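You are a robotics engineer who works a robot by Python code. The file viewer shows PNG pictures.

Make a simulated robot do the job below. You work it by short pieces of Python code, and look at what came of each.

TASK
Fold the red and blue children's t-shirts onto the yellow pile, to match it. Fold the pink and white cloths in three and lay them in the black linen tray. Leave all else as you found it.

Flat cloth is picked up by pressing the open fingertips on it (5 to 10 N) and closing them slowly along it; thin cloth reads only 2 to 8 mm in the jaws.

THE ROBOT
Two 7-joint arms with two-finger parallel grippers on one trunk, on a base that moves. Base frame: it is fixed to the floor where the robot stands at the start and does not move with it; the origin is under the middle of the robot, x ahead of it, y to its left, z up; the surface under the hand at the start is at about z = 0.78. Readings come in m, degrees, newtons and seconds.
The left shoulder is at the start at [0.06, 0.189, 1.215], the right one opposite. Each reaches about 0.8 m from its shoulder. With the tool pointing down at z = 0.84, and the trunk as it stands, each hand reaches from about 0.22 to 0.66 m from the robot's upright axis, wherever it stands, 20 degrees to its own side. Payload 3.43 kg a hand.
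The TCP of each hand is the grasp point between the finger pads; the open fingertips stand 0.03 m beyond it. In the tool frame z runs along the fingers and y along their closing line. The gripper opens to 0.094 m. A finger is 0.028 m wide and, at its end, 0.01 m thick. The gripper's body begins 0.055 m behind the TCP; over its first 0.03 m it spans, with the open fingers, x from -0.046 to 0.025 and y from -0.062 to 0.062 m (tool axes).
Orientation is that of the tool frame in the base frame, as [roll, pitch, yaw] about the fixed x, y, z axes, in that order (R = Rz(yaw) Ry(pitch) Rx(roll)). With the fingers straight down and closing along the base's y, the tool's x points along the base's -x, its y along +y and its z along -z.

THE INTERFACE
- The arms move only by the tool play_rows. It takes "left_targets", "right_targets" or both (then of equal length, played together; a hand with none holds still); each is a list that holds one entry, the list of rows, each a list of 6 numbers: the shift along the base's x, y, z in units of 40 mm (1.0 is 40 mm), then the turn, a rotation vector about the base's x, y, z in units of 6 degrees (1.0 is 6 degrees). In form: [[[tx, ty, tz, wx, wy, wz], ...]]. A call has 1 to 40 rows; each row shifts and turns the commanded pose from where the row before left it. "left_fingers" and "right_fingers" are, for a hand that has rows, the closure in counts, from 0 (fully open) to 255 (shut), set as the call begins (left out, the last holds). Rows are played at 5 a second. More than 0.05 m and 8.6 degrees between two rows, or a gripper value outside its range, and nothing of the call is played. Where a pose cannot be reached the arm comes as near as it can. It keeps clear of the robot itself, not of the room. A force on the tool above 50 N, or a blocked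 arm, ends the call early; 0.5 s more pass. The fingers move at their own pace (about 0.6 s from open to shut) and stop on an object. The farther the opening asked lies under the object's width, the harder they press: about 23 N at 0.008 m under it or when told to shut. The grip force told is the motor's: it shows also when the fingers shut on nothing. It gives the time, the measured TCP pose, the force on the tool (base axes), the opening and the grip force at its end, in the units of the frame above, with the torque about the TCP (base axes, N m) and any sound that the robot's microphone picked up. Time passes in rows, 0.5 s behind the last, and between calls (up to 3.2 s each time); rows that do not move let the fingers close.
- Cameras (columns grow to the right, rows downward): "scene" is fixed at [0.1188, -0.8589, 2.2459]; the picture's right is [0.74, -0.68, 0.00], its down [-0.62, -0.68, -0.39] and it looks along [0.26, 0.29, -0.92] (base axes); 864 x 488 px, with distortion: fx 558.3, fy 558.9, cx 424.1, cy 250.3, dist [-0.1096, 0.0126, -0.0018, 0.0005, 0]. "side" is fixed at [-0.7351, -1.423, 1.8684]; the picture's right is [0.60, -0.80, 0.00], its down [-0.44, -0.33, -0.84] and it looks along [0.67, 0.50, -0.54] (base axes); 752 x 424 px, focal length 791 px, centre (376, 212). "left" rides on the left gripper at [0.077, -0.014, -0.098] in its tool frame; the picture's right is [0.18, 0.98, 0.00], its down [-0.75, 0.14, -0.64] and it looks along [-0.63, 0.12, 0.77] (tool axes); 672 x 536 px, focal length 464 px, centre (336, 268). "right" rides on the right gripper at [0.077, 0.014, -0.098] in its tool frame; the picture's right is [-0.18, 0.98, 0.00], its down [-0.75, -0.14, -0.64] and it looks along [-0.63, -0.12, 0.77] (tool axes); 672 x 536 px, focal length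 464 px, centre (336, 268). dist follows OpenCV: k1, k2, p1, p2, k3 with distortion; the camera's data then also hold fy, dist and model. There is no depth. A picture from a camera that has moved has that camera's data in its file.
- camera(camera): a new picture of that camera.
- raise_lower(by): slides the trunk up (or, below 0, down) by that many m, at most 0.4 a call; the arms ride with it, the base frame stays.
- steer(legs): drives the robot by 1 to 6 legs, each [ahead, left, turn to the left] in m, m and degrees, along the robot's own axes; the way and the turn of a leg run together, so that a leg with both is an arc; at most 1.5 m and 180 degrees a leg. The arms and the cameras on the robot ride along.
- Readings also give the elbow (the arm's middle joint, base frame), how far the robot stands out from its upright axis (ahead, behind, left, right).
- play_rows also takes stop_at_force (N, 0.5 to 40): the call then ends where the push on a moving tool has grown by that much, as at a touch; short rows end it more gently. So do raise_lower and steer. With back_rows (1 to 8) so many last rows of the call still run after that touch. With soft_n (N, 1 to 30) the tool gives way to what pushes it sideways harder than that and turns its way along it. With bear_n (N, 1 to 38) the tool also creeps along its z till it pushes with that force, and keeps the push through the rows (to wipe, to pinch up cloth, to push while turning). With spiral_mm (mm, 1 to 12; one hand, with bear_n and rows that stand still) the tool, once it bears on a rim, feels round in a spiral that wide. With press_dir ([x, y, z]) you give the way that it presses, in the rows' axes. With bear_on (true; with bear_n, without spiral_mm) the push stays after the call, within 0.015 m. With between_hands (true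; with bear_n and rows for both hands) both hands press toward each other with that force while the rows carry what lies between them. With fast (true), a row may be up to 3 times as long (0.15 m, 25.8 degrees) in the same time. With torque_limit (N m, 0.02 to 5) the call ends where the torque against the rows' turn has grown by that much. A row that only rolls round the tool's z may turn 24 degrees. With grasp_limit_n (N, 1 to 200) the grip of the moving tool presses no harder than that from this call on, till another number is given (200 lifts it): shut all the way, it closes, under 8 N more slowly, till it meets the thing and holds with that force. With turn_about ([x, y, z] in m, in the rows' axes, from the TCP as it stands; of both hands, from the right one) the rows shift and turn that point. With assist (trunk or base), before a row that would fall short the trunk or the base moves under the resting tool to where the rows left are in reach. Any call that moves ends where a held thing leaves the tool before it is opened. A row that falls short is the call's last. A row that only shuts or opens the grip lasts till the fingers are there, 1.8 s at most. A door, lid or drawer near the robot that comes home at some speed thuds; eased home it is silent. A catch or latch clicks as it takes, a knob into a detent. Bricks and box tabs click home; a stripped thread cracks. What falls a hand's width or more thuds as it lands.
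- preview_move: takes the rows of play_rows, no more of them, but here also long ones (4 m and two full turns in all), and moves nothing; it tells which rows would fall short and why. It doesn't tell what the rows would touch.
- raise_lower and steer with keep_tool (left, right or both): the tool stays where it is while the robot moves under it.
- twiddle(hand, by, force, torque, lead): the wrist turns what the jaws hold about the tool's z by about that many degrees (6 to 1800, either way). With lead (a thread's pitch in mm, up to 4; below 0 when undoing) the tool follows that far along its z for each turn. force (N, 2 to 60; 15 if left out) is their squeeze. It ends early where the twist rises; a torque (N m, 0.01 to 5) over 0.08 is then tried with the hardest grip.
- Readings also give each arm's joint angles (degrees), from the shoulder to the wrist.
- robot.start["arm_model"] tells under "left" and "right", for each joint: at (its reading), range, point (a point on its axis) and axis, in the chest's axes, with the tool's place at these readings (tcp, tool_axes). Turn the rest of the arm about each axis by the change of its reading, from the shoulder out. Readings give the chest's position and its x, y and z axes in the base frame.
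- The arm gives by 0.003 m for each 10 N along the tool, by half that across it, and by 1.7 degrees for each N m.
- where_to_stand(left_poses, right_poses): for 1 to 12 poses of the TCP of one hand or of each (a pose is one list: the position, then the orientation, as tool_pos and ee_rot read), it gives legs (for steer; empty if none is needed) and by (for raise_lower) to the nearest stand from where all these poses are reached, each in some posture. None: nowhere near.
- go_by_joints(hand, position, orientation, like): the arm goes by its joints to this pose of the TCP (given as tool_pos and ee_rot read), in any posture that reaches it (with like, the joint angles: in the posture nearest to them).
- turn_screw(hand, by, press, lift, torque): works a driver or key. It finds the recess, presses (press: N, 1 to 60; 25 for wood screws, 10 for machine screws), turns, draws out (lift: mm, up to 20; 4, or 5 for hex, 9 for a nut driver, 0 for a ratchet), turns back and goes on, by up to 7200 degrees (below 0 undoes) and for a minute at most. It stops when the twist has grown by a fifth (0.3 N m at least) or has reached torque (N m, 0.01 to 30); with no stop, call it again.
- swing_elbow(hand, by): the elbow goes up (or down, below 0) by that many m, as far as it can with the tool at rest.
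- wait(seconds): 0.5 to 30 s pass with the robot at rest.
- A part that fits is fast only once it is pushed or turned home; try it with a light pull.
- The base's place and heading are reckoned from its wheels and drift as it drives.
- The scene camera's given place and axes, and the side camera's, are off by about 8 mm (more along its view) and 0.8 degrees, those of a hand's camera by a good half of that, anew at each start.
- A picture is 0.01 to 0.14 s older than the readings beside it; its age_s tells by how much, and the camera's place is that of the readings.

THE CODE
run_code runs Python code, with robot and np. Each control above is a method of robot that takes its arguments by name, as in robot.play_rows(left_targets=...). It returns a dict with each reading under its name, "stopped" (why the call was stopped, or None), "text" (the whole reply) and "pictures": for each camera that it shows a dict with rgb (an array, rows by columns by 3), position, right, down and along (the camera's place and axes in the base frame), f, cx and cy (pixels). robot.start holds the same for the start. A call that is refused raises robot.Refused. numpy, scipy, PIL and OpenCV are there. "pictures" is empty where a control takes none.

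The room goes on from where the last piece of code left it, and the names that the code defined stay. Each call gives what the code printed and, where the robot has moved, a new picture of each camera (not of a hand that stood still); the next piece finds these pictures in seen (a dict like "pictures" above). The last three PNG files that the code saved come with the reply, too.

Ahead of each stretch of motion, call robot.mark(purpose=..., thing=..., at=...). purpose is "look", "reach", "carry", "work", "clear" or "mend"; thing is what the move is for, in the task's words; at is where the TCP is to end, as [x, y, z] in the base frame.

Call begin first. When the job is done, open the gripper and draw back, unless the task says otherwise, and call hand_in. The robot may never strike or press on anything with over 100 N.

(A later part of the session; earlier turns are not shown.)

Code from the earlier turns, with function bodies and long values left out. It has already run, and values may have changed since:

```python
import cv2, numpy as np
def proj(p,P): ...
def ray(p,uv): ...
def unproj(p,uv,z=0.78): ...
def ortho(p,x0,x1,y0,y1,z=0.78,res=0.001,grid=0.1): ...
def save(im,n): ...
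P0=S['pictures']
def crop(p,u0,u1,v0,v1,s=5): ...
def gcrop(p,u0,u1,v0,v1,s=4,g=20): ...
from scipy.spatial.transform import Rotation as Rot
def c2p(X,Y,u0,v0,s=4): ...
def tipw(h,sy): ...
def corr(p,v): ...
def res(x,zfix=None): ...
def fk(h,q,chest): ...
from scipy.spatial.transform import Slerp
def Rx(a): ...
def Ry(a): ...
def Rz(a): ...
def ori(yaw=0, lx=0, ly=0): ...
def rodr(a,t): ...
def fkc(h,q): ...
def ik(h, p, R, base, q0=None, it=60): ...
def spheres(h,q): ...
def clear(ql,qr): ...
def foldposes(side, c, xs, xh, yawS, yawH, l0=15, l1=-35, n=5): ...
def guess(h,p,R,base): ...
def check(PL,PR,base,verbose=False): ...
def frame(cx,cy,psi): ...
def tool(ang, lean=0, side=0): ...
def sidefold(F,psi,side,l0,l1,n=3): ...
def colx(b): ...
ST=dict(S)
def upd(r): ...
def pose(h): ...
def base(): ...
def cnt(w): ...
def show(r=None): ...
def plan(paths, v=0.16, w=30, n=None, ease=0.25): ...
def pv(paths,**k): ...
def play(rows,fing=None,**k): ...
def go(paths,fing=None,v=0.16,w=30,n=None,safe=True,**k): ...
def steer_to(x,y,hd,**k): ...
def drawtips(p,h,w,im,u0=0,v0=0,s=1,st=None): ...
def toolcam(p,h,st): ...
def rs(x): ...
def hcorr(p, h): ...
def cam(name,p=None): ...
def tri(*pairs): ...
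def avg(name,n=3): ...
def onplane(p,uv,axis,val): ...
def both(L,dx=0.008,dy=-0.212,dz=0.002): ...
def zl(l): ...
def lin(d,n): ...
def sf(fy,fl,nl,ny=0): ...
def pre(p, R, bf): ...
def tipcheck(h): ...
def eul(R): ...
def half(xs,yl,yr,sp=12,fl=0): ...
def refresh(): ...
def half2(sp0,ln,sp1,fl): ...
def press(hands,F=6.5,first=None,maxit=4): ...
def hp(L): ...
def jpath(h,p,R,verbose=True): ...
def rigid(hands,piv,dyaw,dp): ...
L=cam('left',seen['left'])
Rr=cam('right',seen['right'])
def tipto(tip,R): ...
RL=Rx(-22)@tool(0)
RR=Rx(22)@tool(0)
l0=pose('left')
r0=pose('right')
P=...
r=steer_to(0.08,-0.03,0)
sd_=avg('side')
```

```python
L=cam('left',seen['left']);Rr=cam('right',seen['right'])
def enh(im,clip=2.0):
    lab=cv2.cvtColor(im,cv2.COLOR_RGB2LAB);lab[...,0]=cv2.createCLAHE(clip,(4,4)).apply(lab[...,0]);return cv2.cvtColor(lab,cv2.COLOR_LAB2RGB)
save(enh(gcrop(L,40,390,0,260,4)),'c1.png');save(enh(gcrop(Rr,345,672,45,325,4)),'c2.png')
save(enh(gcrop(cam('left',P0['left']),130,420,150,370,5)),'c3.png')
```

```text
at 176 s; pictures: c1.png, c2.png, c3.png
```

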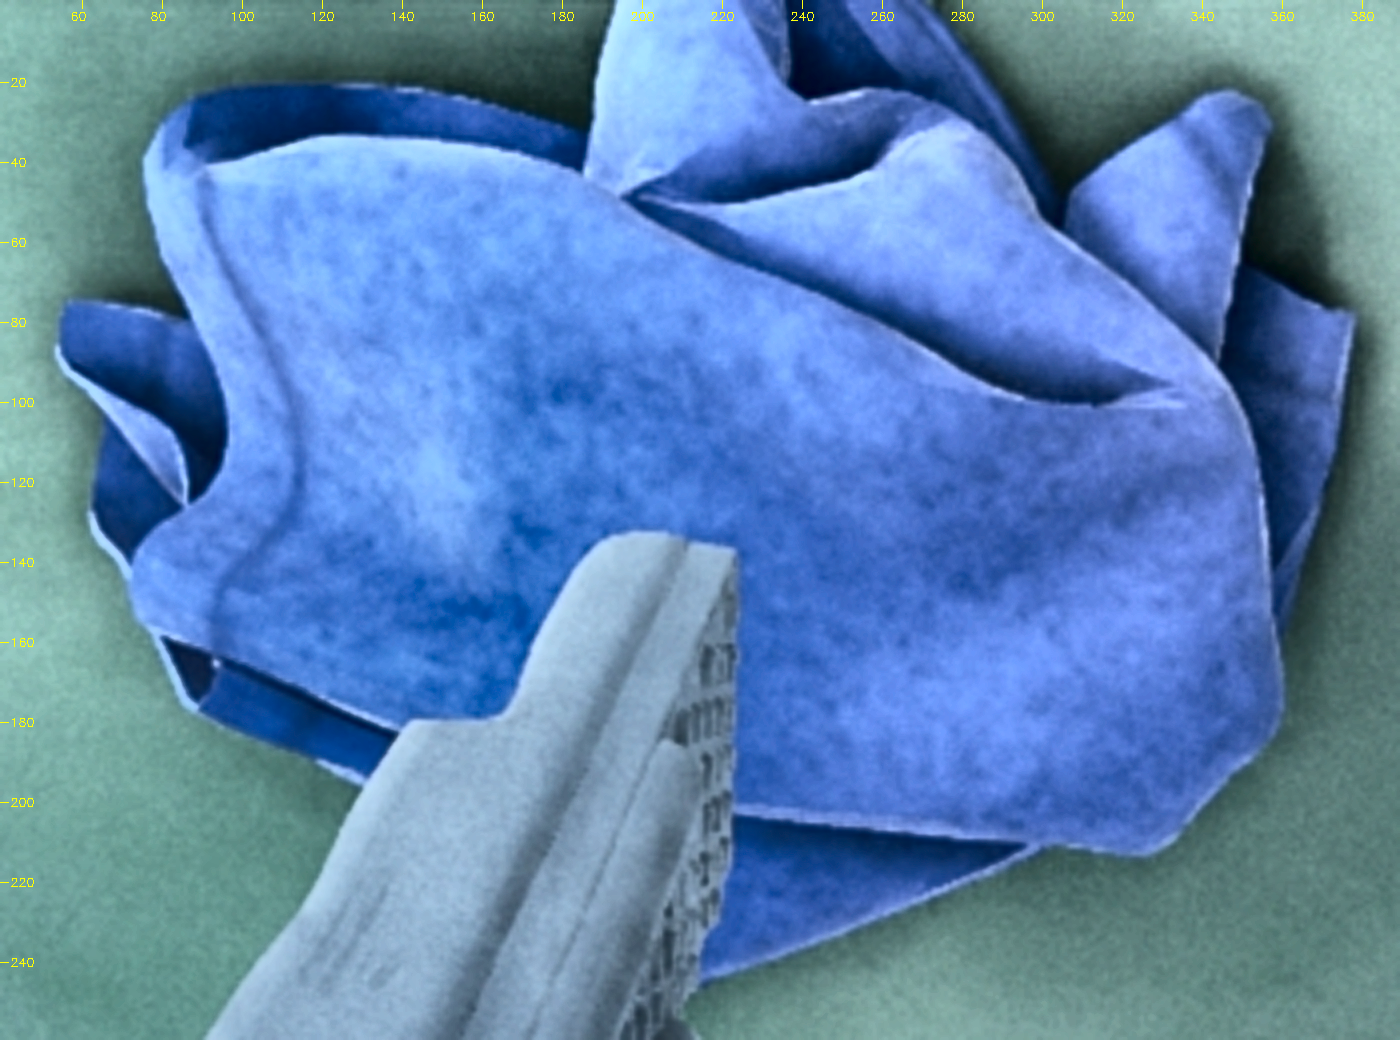

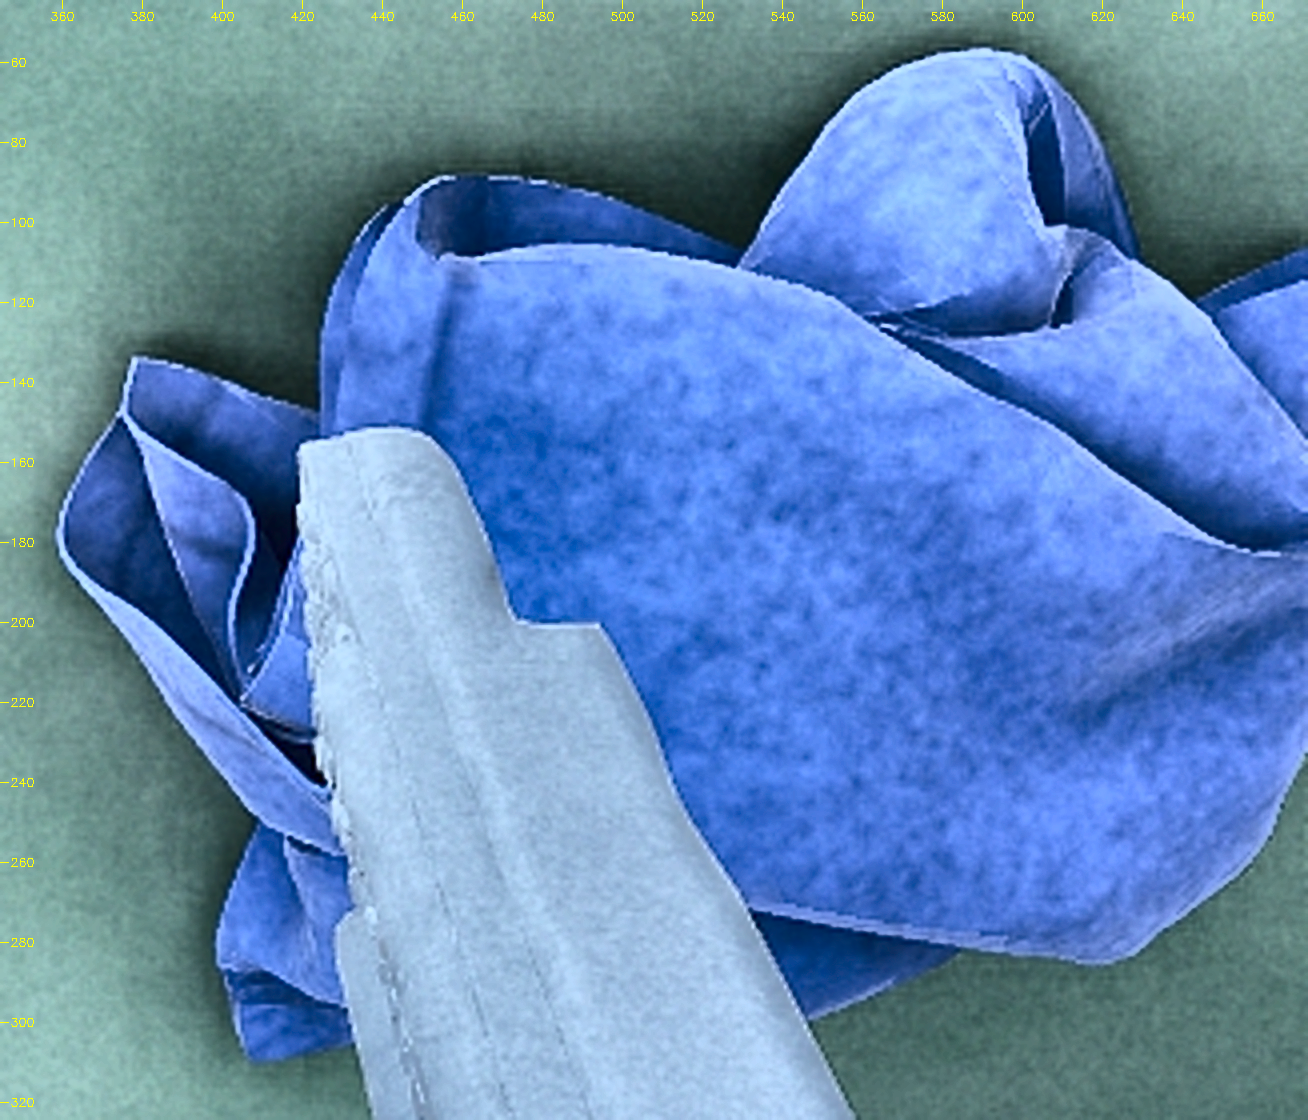

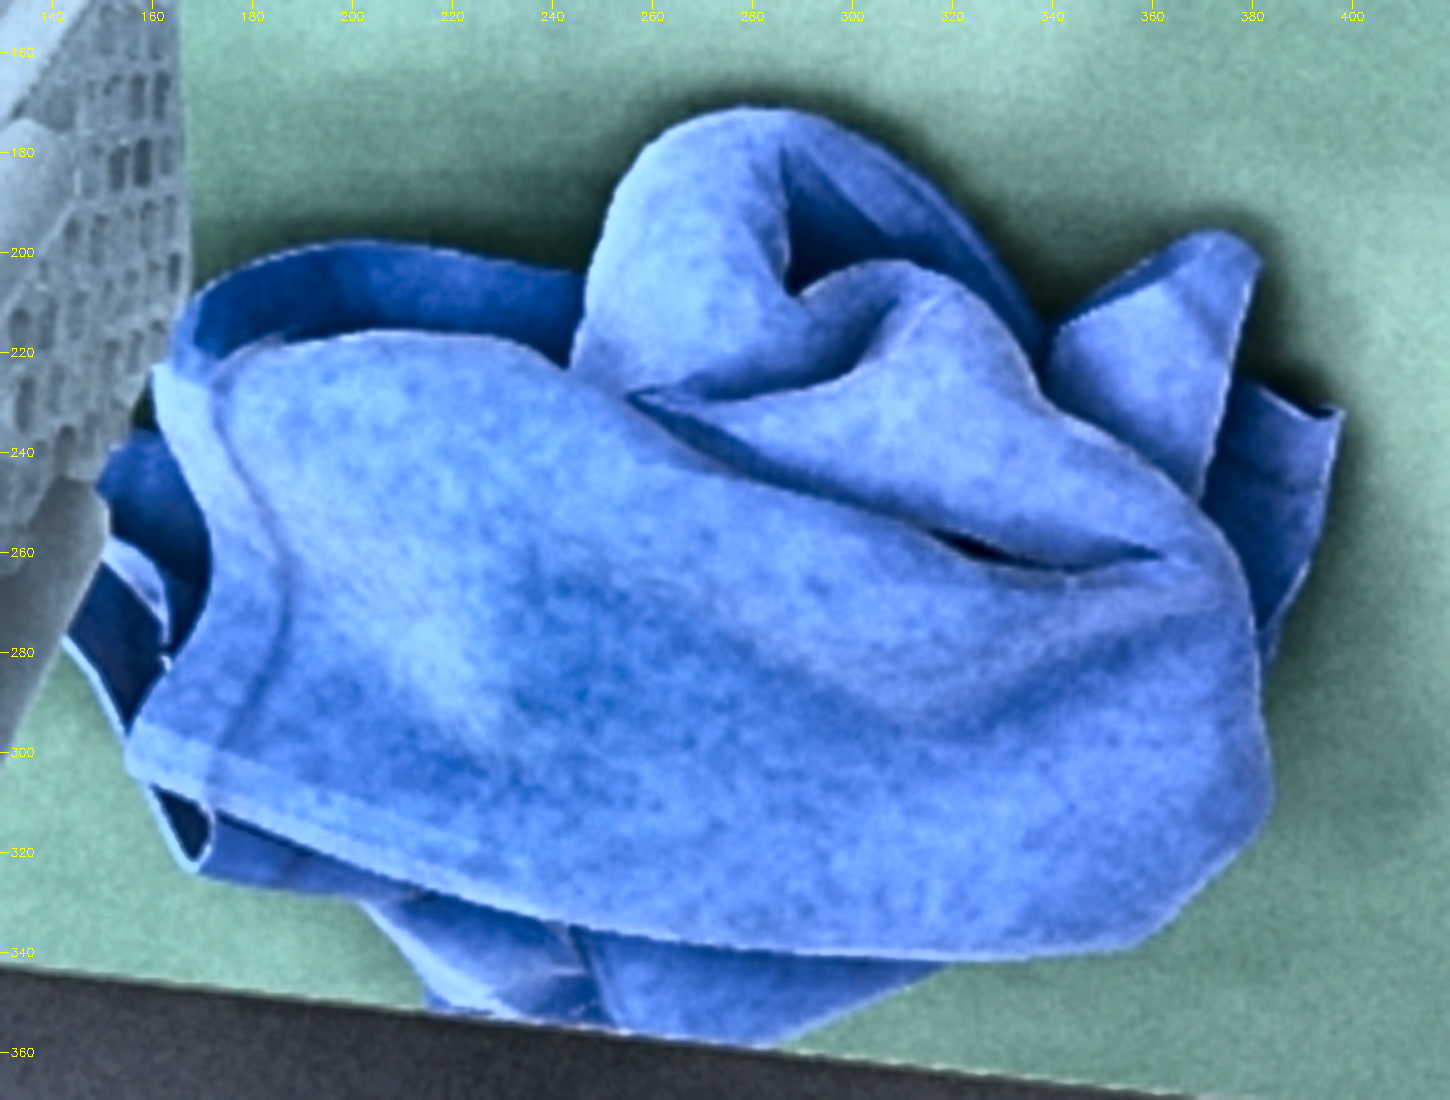

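```python
L0=cam('left',P0['left'])
sd_=avg('side',4);sc_=avg('scene',4)
print('A tip',tri((L,(74,154)),(L0,(155.5,302))))
print('A stitch/seam',tri((L,(94,162)),(L0,(172,311))))
print('hem notch',tri((L,(114,112)),(L0,(187,269))))
print('near fold',tri((L,(90,41)),(Rr,(455,109))),tri((L,(90,41)),(L0,(172,226))))
print('B tip',tri((L,(56,75)),(Rr,(378,134))))
print('B split',tri((L,(55,89)),(Rr,(375,148))))
print('B mid',tri((L,(85,111)),(Rr,(407,170))))
print('outer',tri((L,(62,128)),(Rr,(359,180))))
print('far U',tri((L,(88,177)),(L0,(168,323))))
print('seam far',tri((L,(328,212)),(Rr,(622,285))))
save(enh(gcrop(sd_,200,300,115,180,12,10)),'c1.png')
```

```text
A tip (array([ 0.6324, -0.0115,  0.8339]), array([0.0073, 0.0073]))
A stitch/seam (array([0.6311, 0.0035, 0.8423]), array([0.0071, 0.0071]))
hem notch (array([0.6095, 0.0087, 0.8155]), array([0.0072, 0.0072]))
near fold (array([ 0.5776, -0.0076,  0.8152]), array([0.0046, 0.0046])) (array([ 0.5705, -0.0012,  0.8136]), array([0.0064, 0.0064]))
B tip (array([ 0.6102, -0.0419,  0.7941]), array([0.0052, 0.0052]))
B split (array([ 0.6176, -0.0419,  0.7989]), array([0.0052, 0.0052]))
B mid (array([ 0.6232, -0.0199,  0.81  ]), array([0.0044, 0.0044]))
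outer (array([ 0.6456, -0.0448,  0.7946]), array([0.0042, 0.0042]))
far U (array([0.6374, 0.002 , 0.8496]), array([0.0073, 0.0073]))
seam far (array([0.6566, 0.1445, 0.8368]), array([0.0055, 0.0055]))
at 176 s; pictures: c1.png
```

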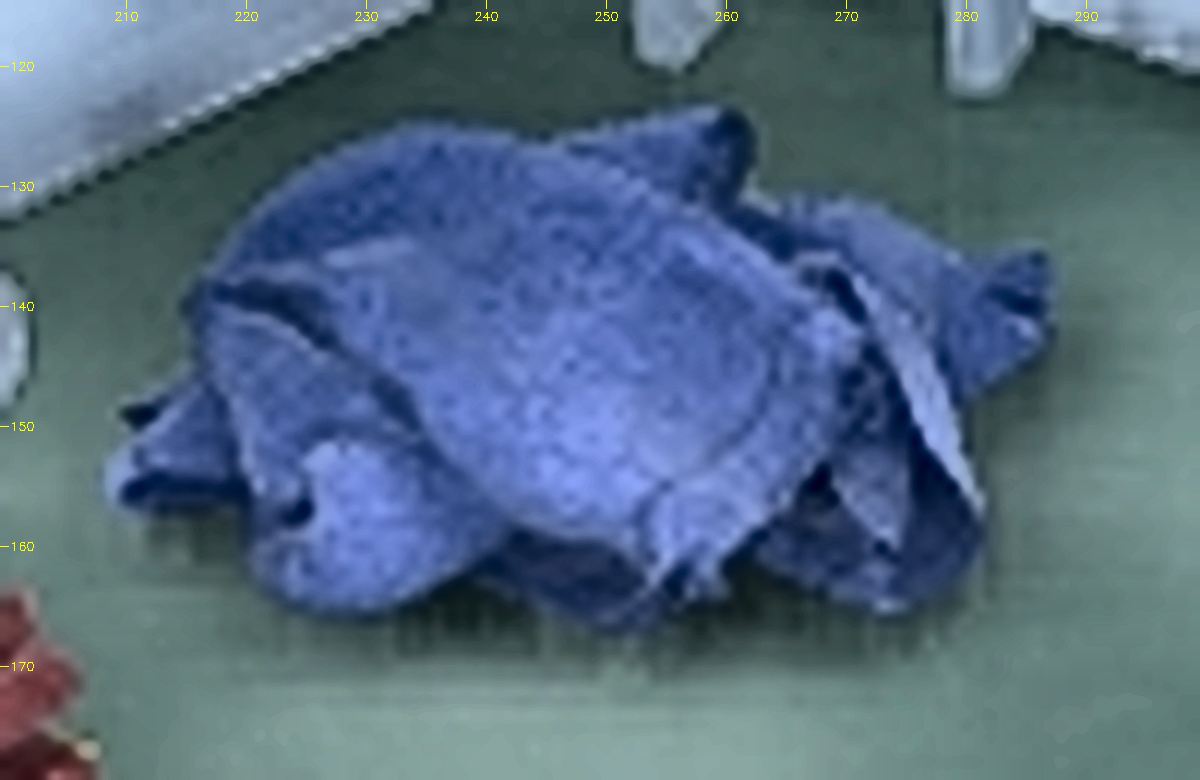

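```python
P={'right':[([0.615,-0.085,0.895],Rx(45)@tool(0))],'left':[([0.565,0.10,0.985],tool(0))]}
r=go(P,{'right':cnt(0.05),'left':cnt(0.094)},v=0.12);show(r)
L2=cam('left');R2=cam('right')
save(enh(gcrop(R2,180,560,0,300,4)),'c1.png');save(enh(gcrop(L2,40,400,0,260,4)),'c2.png')
```

```text
left [0.5628, 0.0999, 0.9857] [-179.8, 0.0, -179.8] F [0.0, -0.3, 0.2] w 0.0938 0.0 q [-7.4, 46.6, -2.6, 106.7, 0.3, 29.0, 8.0]
right [0.6139, -0.0847, 0.8954] [135.2, 0.1, 179.9] F [-0.5, -0.7, -0.6] w 0.0498 0.0 q [0.6, 65.7, 16.4, 69.7, 63.9, 51.7, -53.5]
base (0.0877, -0.0309, -0.7, 1.2122) t 178.8
at 179 s; pictures: scene, right, left, side, c1.png, c2.png
```

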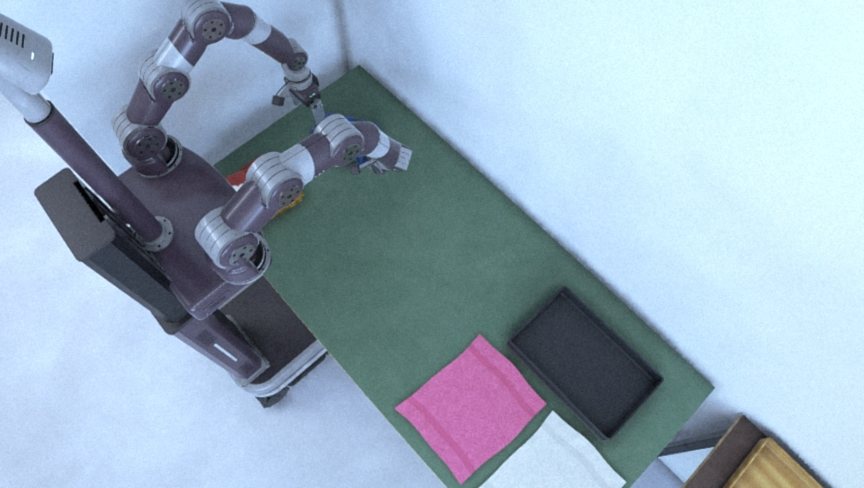

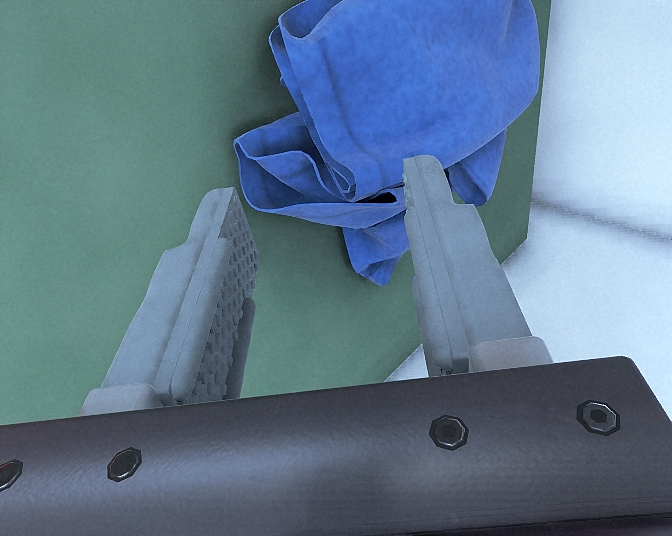

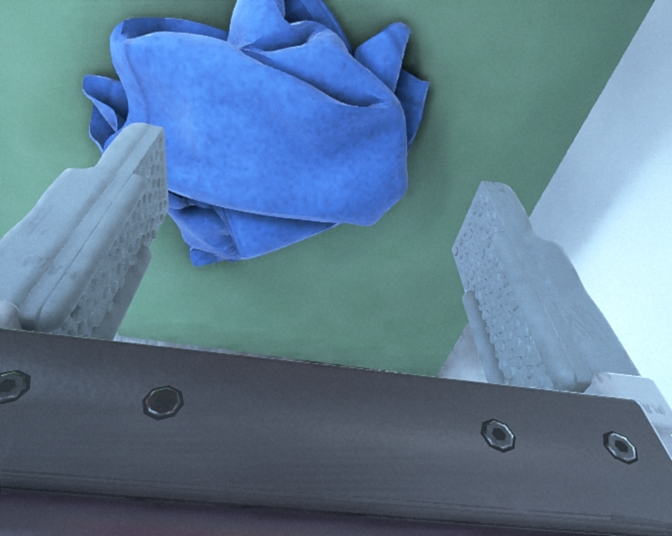

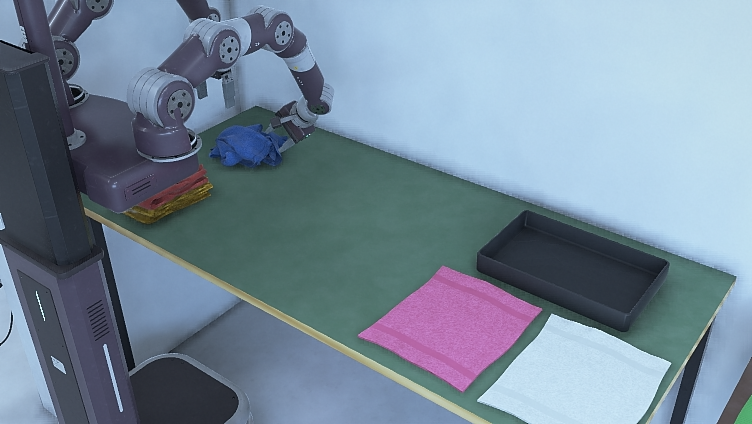

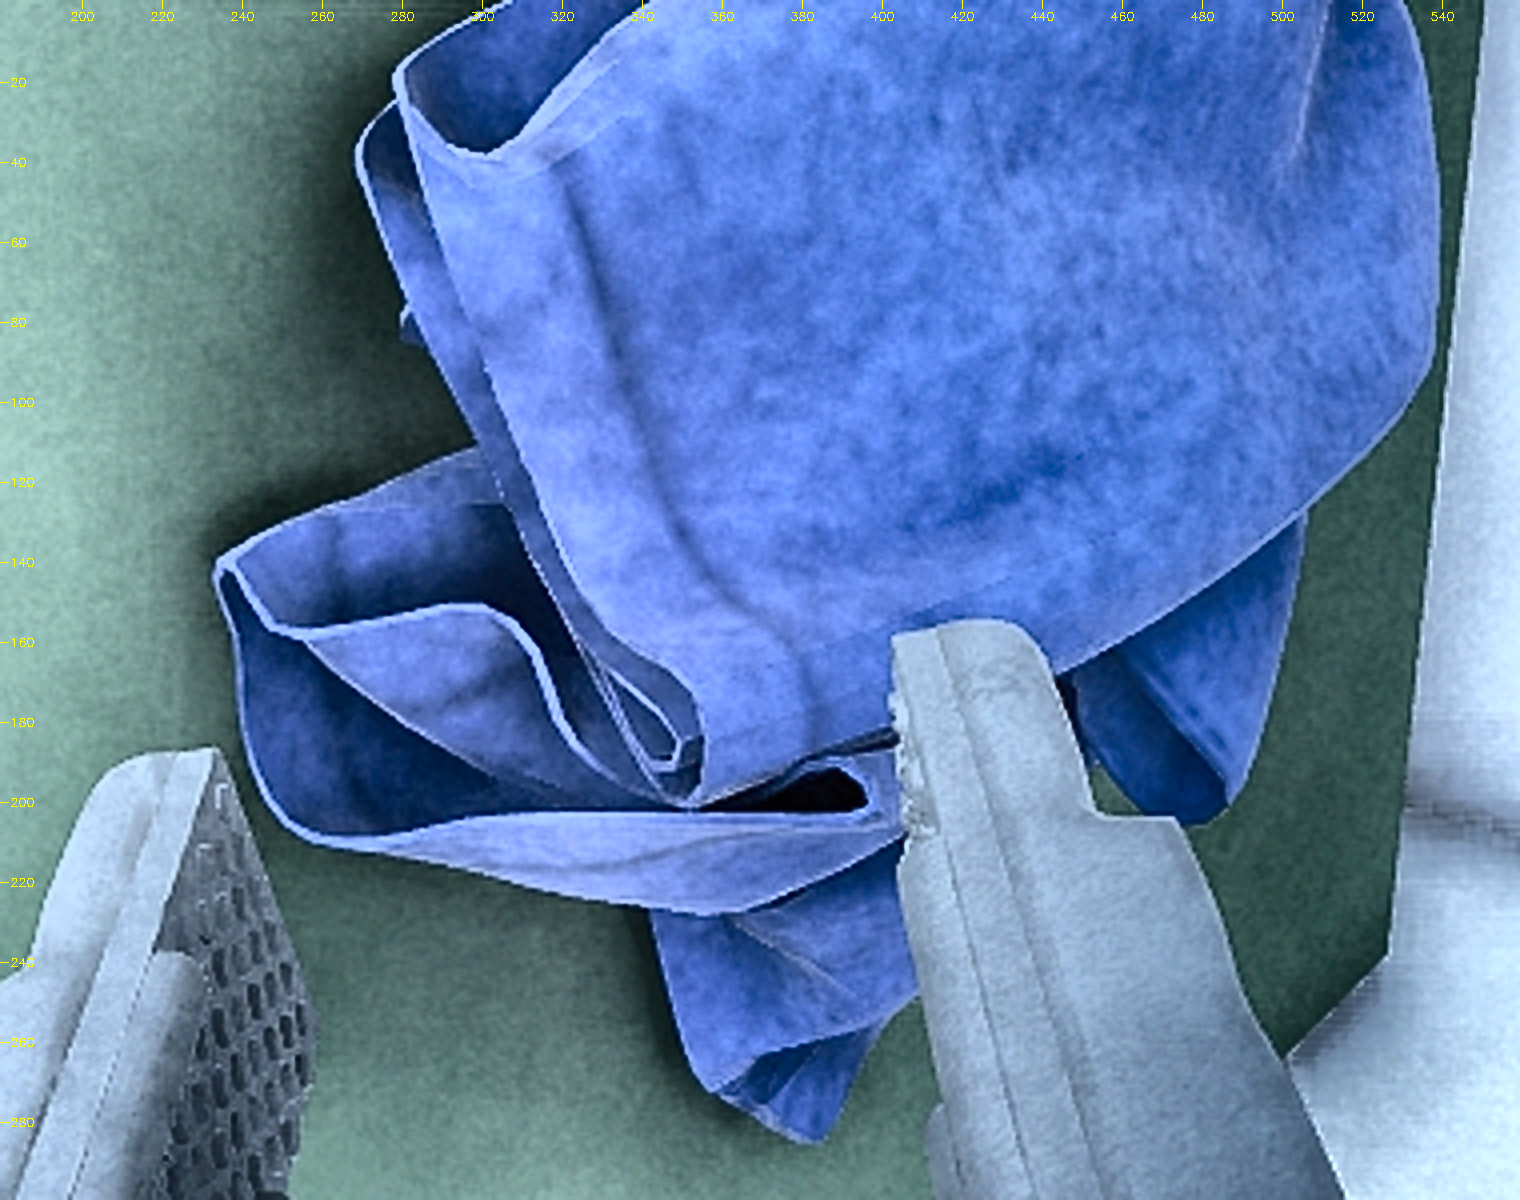

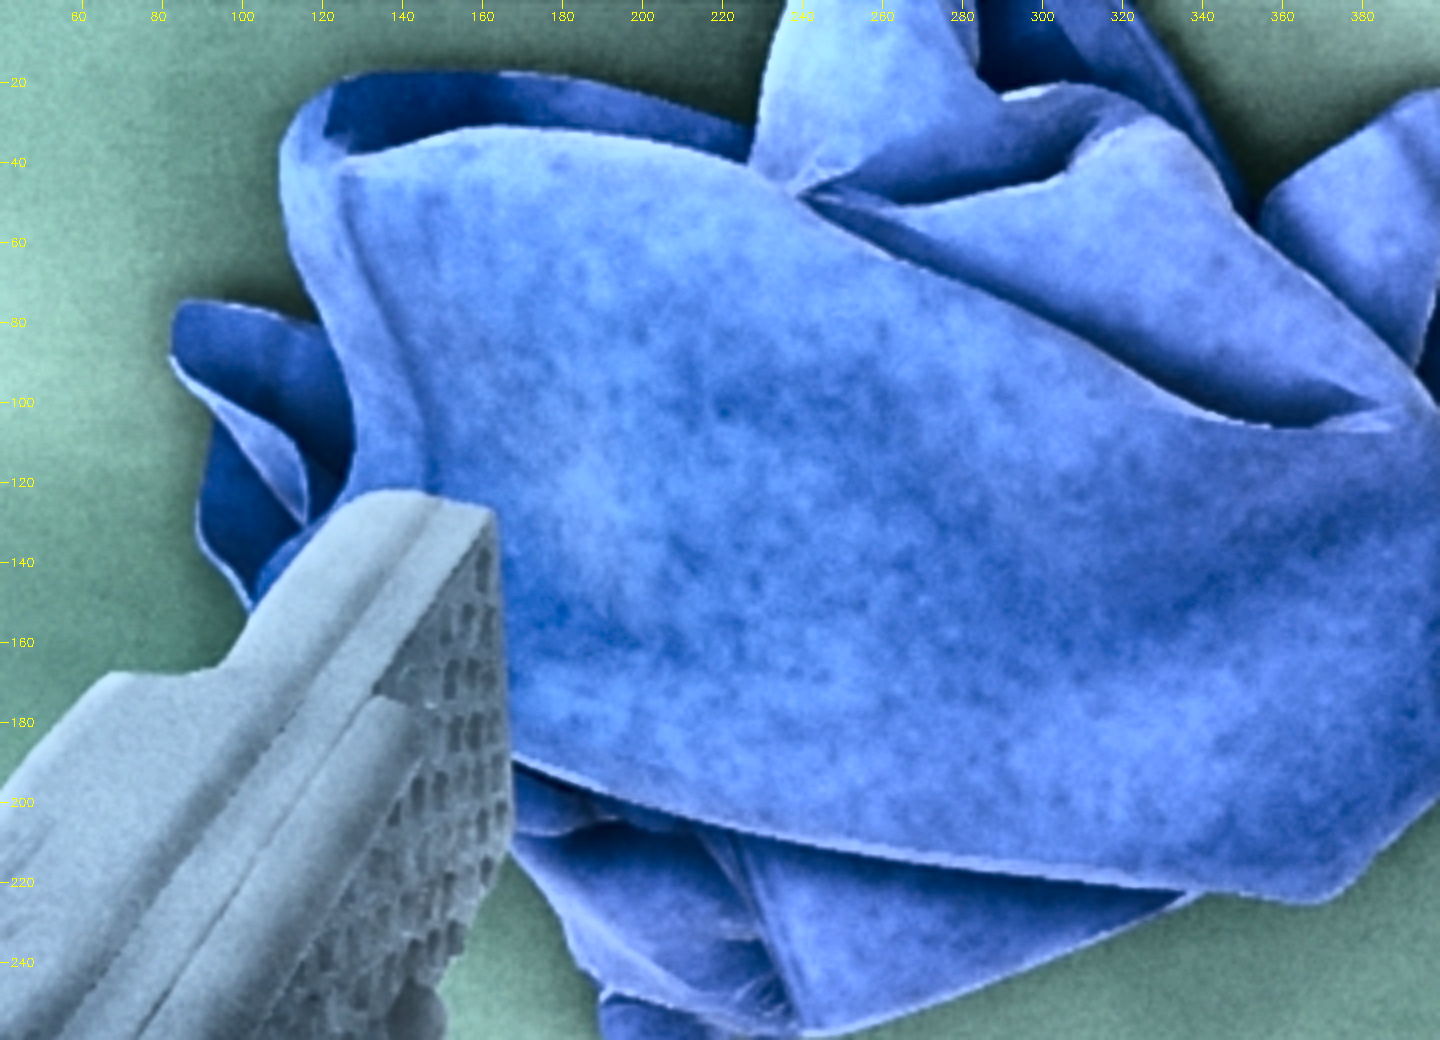

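```python
print("A' tip",tri((Rr,(455,89)),(R2,(280,17))))
print('valley',tri((Rr,(455,109)),(R2,(301,38))))
print('lower hem',tri((Rr,(428,118)),(R2,(269,39))))
print('B tip',tri((Rr,(378,134)),(R2,(234,140))))
print('B split',tri((Rr,(375,148)),(R2,(250,157))))
print('B mid',tri((Rr,(406,169)),(R2,(303,152))))
print('fold',tri((Rr,(405,220)),(R2,(353,201))))
print("A' L",tri((L2,(124,20)),(R2,(280,17))),tri((L2,(124,20)),(Rr,(455,89))))
print("seam",tri((L2,(228,30)),(Rr,(530,108))),tri((L2,(170,17)),(Rr,(490,91))))
save(np.hstack([ortho(Rr,0.52,0.72,-0.08,0.14,z=0.805,res=0.0003,grid=0.02),ortho(L2,0.52,0.72,-0.08,0.14,z=0.805,res=0.0003,grid=0.02)]),'c1.png')
```

```text
A' tip (array([ 0.5763, -0.0054,  0.7961]), array([0.0005, 0.0005]))
valley (array([ 0.5849, -0.0035,  0.8047]), array([0.0006, 0.0006]))
lower hem (array([ 0.5857, -0.0203,  0.8095]), array([0.0071, 0.0071]))
B tip (array([ 0.6187, -0.0398,  0.7856]), array([0.0003, 0.0003]))
B split (array([ 0.6238, -0.0411,  0.7974]), array([0.0001, 0.0001]))
B mid (array([ 0.6286, -0.0198,  0.8086]), array([0.0004, 0.0004]))
fold (array([ 0.6517, -0.015 ,  0.8314]), array([0., 0.]))
A' L (array([ 0.5708, -0.0115,  0.803 ]), array([0.0033, 0.0033])) (array([ 0.5698, -0.0097,  0.8083]), array([0.0038, 0.0038]))
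seam (array([0.5699, 0.0428, 0.7968]), array([0.0061, 0.0061])) (array([0.5665, 0.0126, 0.8021]), array([0.0048, 0.0048]))
at 179 s; pictures: c1.png
```

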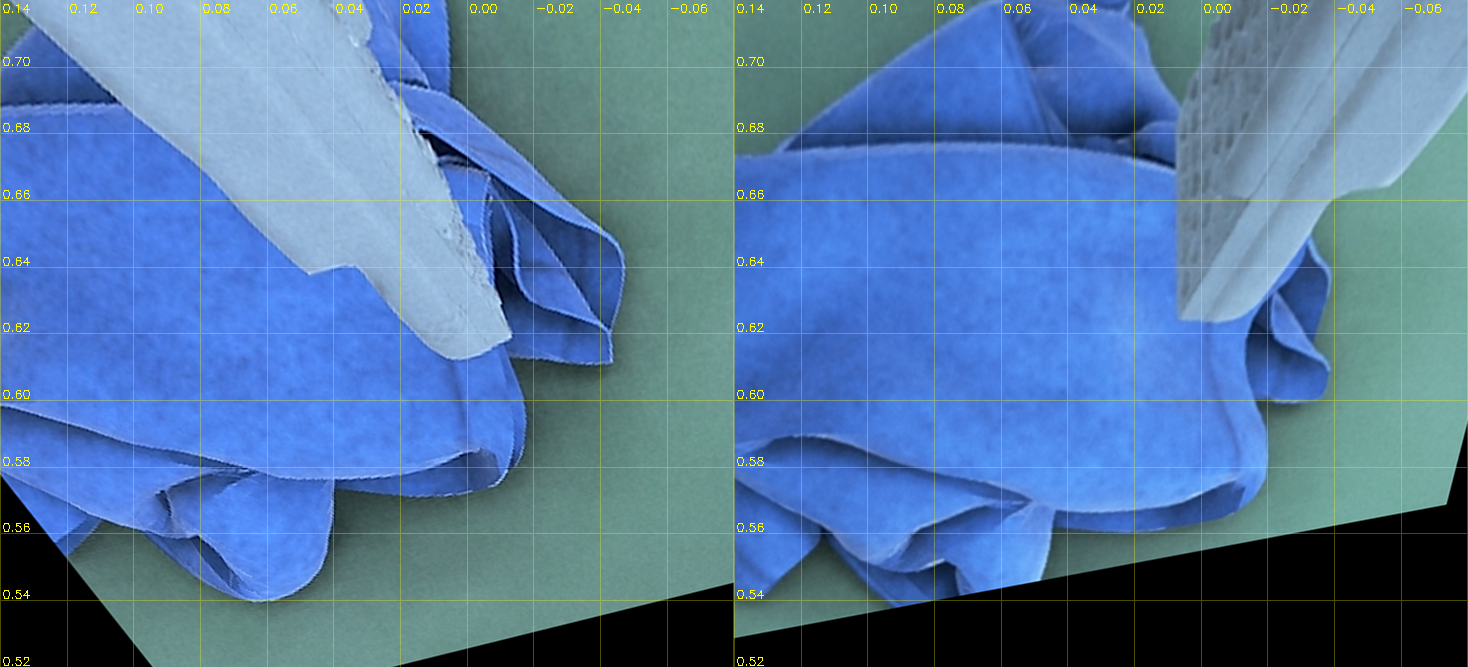

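```python
robot.mark(purpose='reach',thing='blue t-shirt',at=[0.625,-0.042,0.815])
RB=tool(-90,-14)
P={'right':[([0.624,-0.06,0.89],Slerp([0,1],Rot.from_matrix([pose('right')[1],RB]))(0.75).as_matrix()),([0.625,-0.052,0.86],RB)],'left':[([0.45,0.13,1.01],tool(0)),([0.43,0.13,1.01],tool(0))]}
r=go(P,{'right':cnt(0.036),'left':cnt(0.06)},v=0.12,w=40);show(r)
R3=cam('right');im=enh(gcrop(R3,160,520,40,320,4));drawtips(R3,'right',ST['right_gripper_width'],im,160,40,4)
for Pw in([0.6187,-0.0398,0.7856],[0.6238,-0.0411,0.7974],[0.6286,-0.0198,0.8086]):
    uv=(proj(R3,Pw)[0]-[160,40])*4;cv2.circle(im,tuple(int(a) for a in uv),5,(255,0,0),2)
save(im,'c1.png')
```

```text
left [0.4306, 0.1302, 1.0098] [179.8, 0.4, 179.7] F [0.1, -0.4, 0.1] w 0.0598 0.0 q [-5.5, 26.1, 5.7, 135.3, -1.1, 12.4, 7.1]
right [0.6244, -0.0522, 0.86] [179.9, -14.1, 89.8] F [-0.4, 0.0, 0.1] w 0.0358 0.1 q [-14.4, 73.8, -0.8, 74.4, 26.8, 31.6, 81.1]
base (0.0877, -0.0309, -0.7, 1.2122) t 182.0
at 182 s; pictures: scene, right, left, side, c1.png
```

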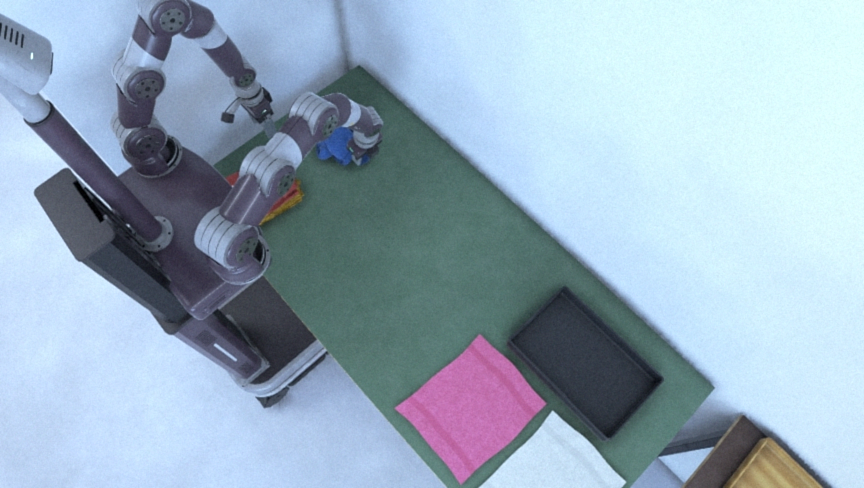

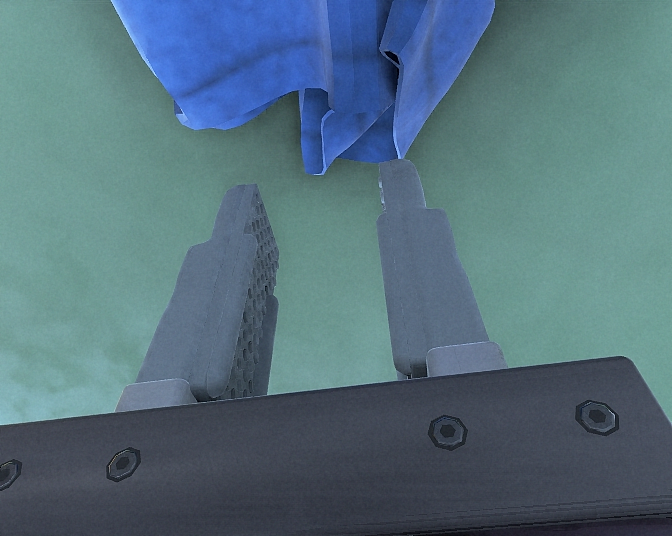

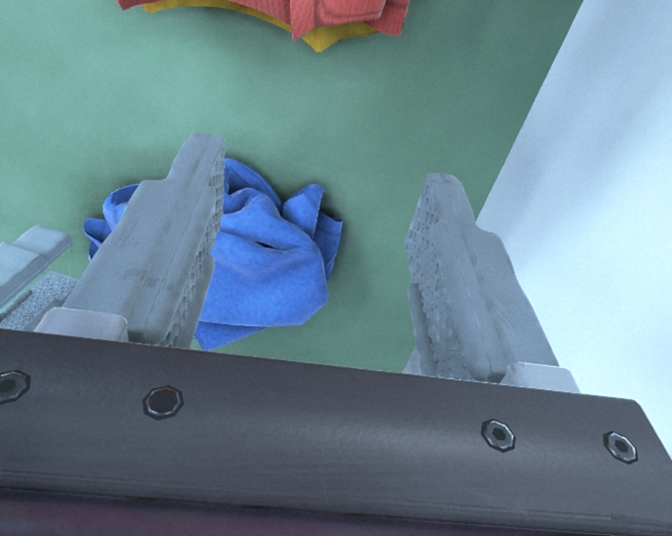

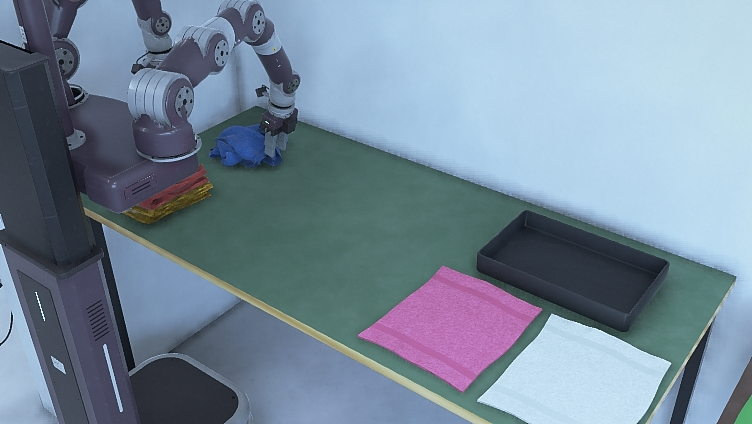

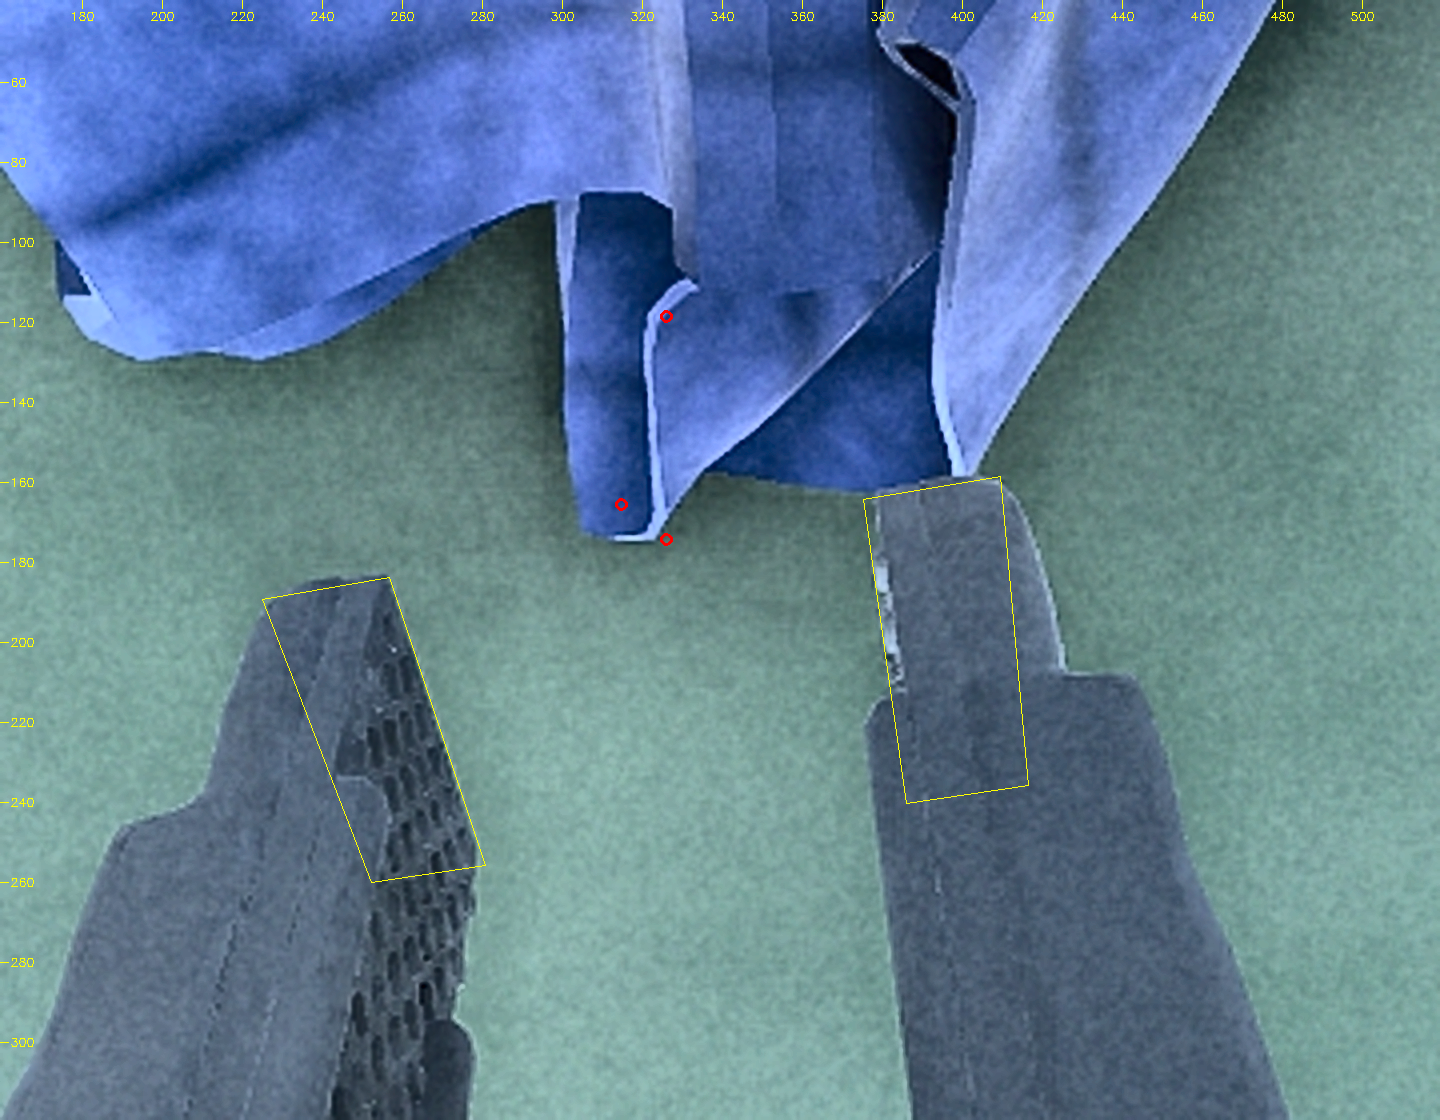

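```python
ps=avg('scene');pr=avg('right');pd_=avg('side')
save(ortho(ps,0.15,0.9,-0.7,0.35,0.79,0.0012),'a.png')
im=enh(pr['rgb']).copy();drawtips(pr,'right',0.036,im);save(im,'b.png')
save(pd_['rgb'],'c.png')
```

```text
at 182 s; pictures: a.png, b.png, c.png
```

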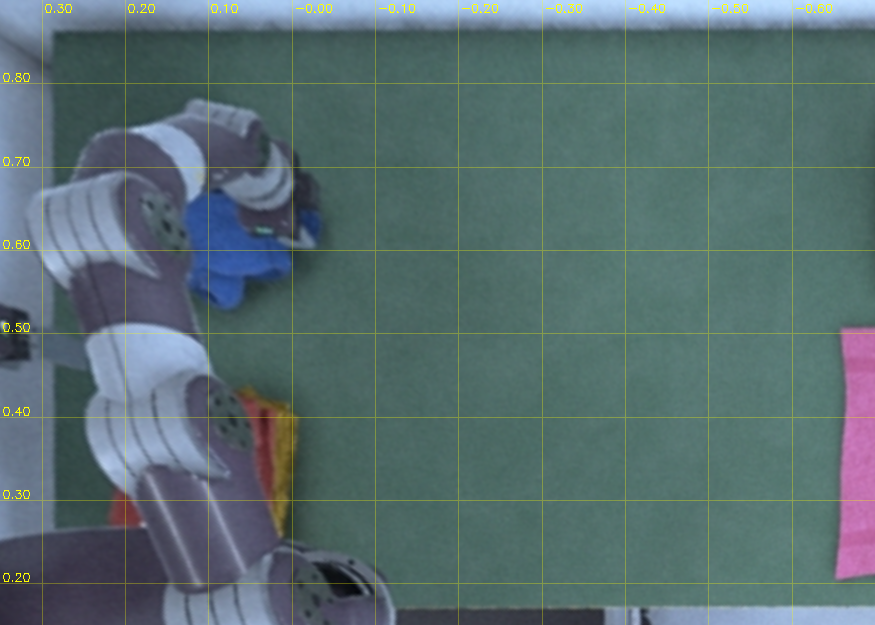

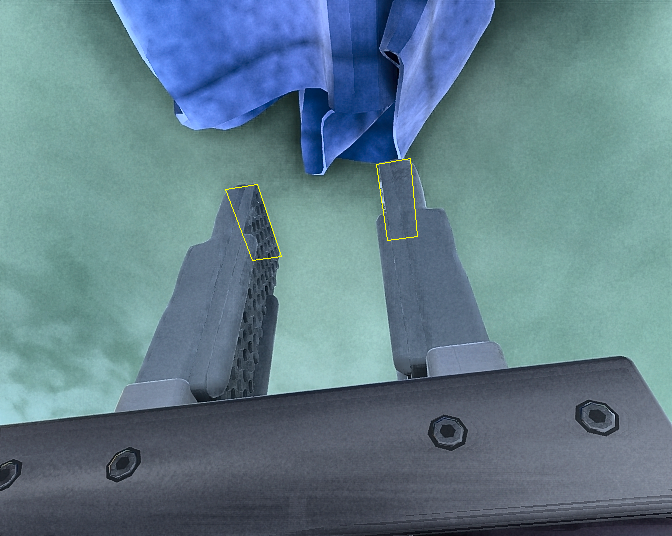

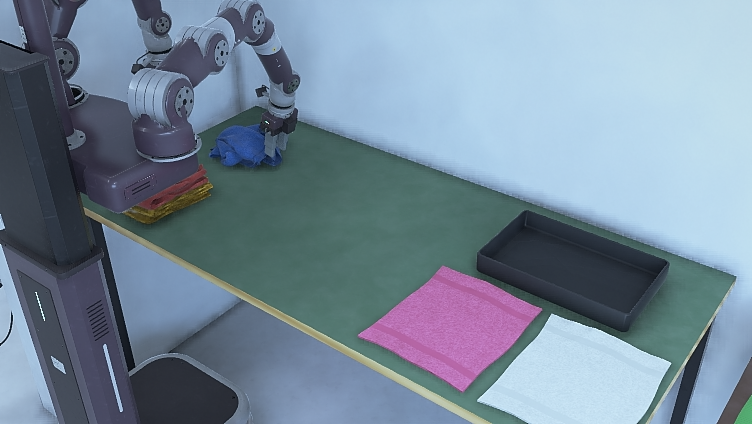

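```python
u0,u1,v0,v1,s=250,450,20,200,5
q=dict(pr);q['rgb']=enh(pr['rgb'],3.0)
im=gcrop(q,u0,u1,v0,v1,s)
st=dict(ST);st['right_tool_pos']=[0.624,-0.042,0.816]
drawtips(pr,'right',0.036,im,u0,v0,s,st)
save(im,'a.png')
show()
```

```text
left [0.4306, 0.1302, 1.0098] [179.8, 0.4, 179.7] F [0.1, -0.4, 0.1] w 0.0598 0.0 q [-5.5, 26.1, 5.7, 135.3, -1.1, 12.4, 7.1]
right [0.6244, -0.0522, 0.86] [179.9, -14.1, 89.8] F [-0.4, 0.0, 0.1] w 0.0358 0.1 q [-14.4, 73.8, -0.8, 74.4, 26.8, 31.6, 81.1]
base (0.0877, -0.0309, -0.7, 1.2122) t 182.0
at 182 s; pictures: a.png
```

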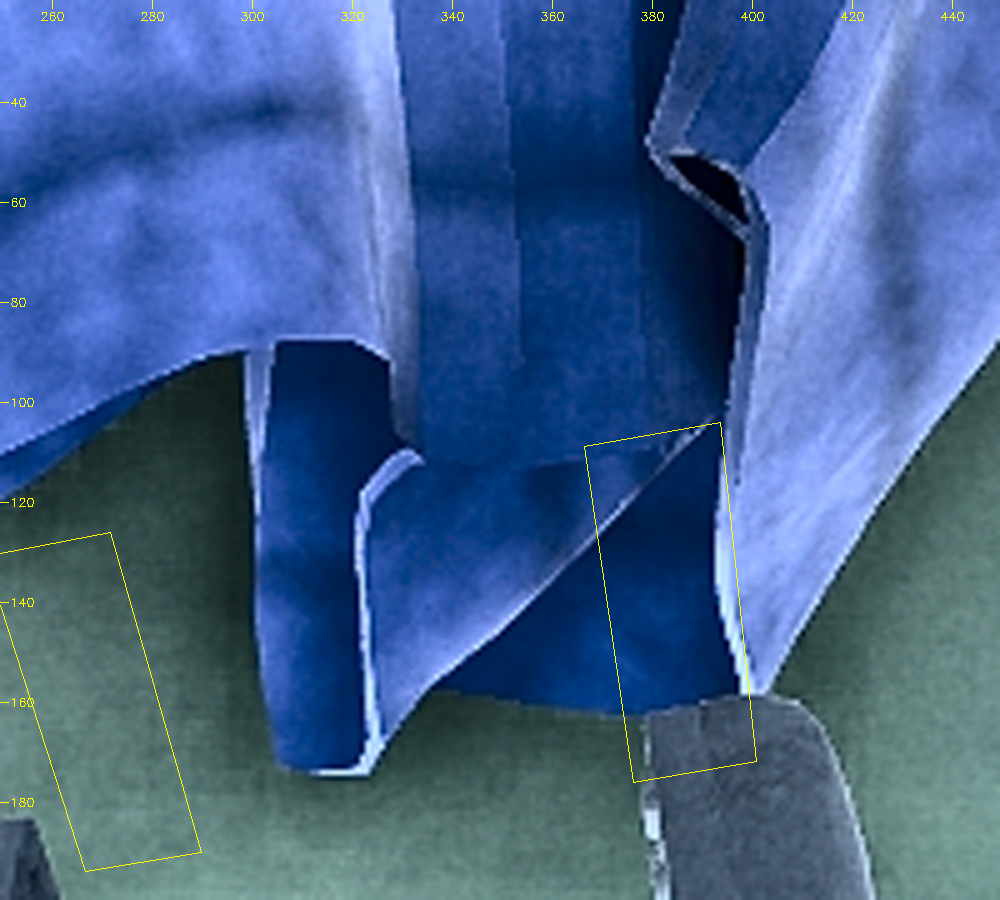

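```python
robot.mark(purpose='reach',thing='blue t-shirt',at=[0.621,-0.039,0.815])
r=go({'right':[((0.621,-0.044,0.84),RB),((0.621,-0.039,0.821),RB)]},{'right':cnt(0.032)},v=0.06)
show(r)
pr=cam('right');q=dict(pr);q['rgb']=enh(pr['rgb'],3.0)
im=gcrop(q,200,500,40,280,3);save(im,'a.png')
```

```text
left [0.4302, 0.1305, 1.01] [179.8, 0.4, 179.7] F [0.1, -0.1, 0.1] w 0.0598 0.1 q [-5.5, 26.0, 5.7, 135.4, -1.1, 12.4, 7.0]
right [0.6216, -0.0386, 0.8208] [-180.0, -14.1, 90.2] F [-0.1, -0.1, 0.1] w 0.0318 0.0 q [-16.0, 80.4, -0.6, 68.5, 27.3, 30.7, 81.6]
base (0.0877, -0.0309, -0.7, 1.2122) t 183.6
at 184 s; pictures: scene, right, side, a.png
```

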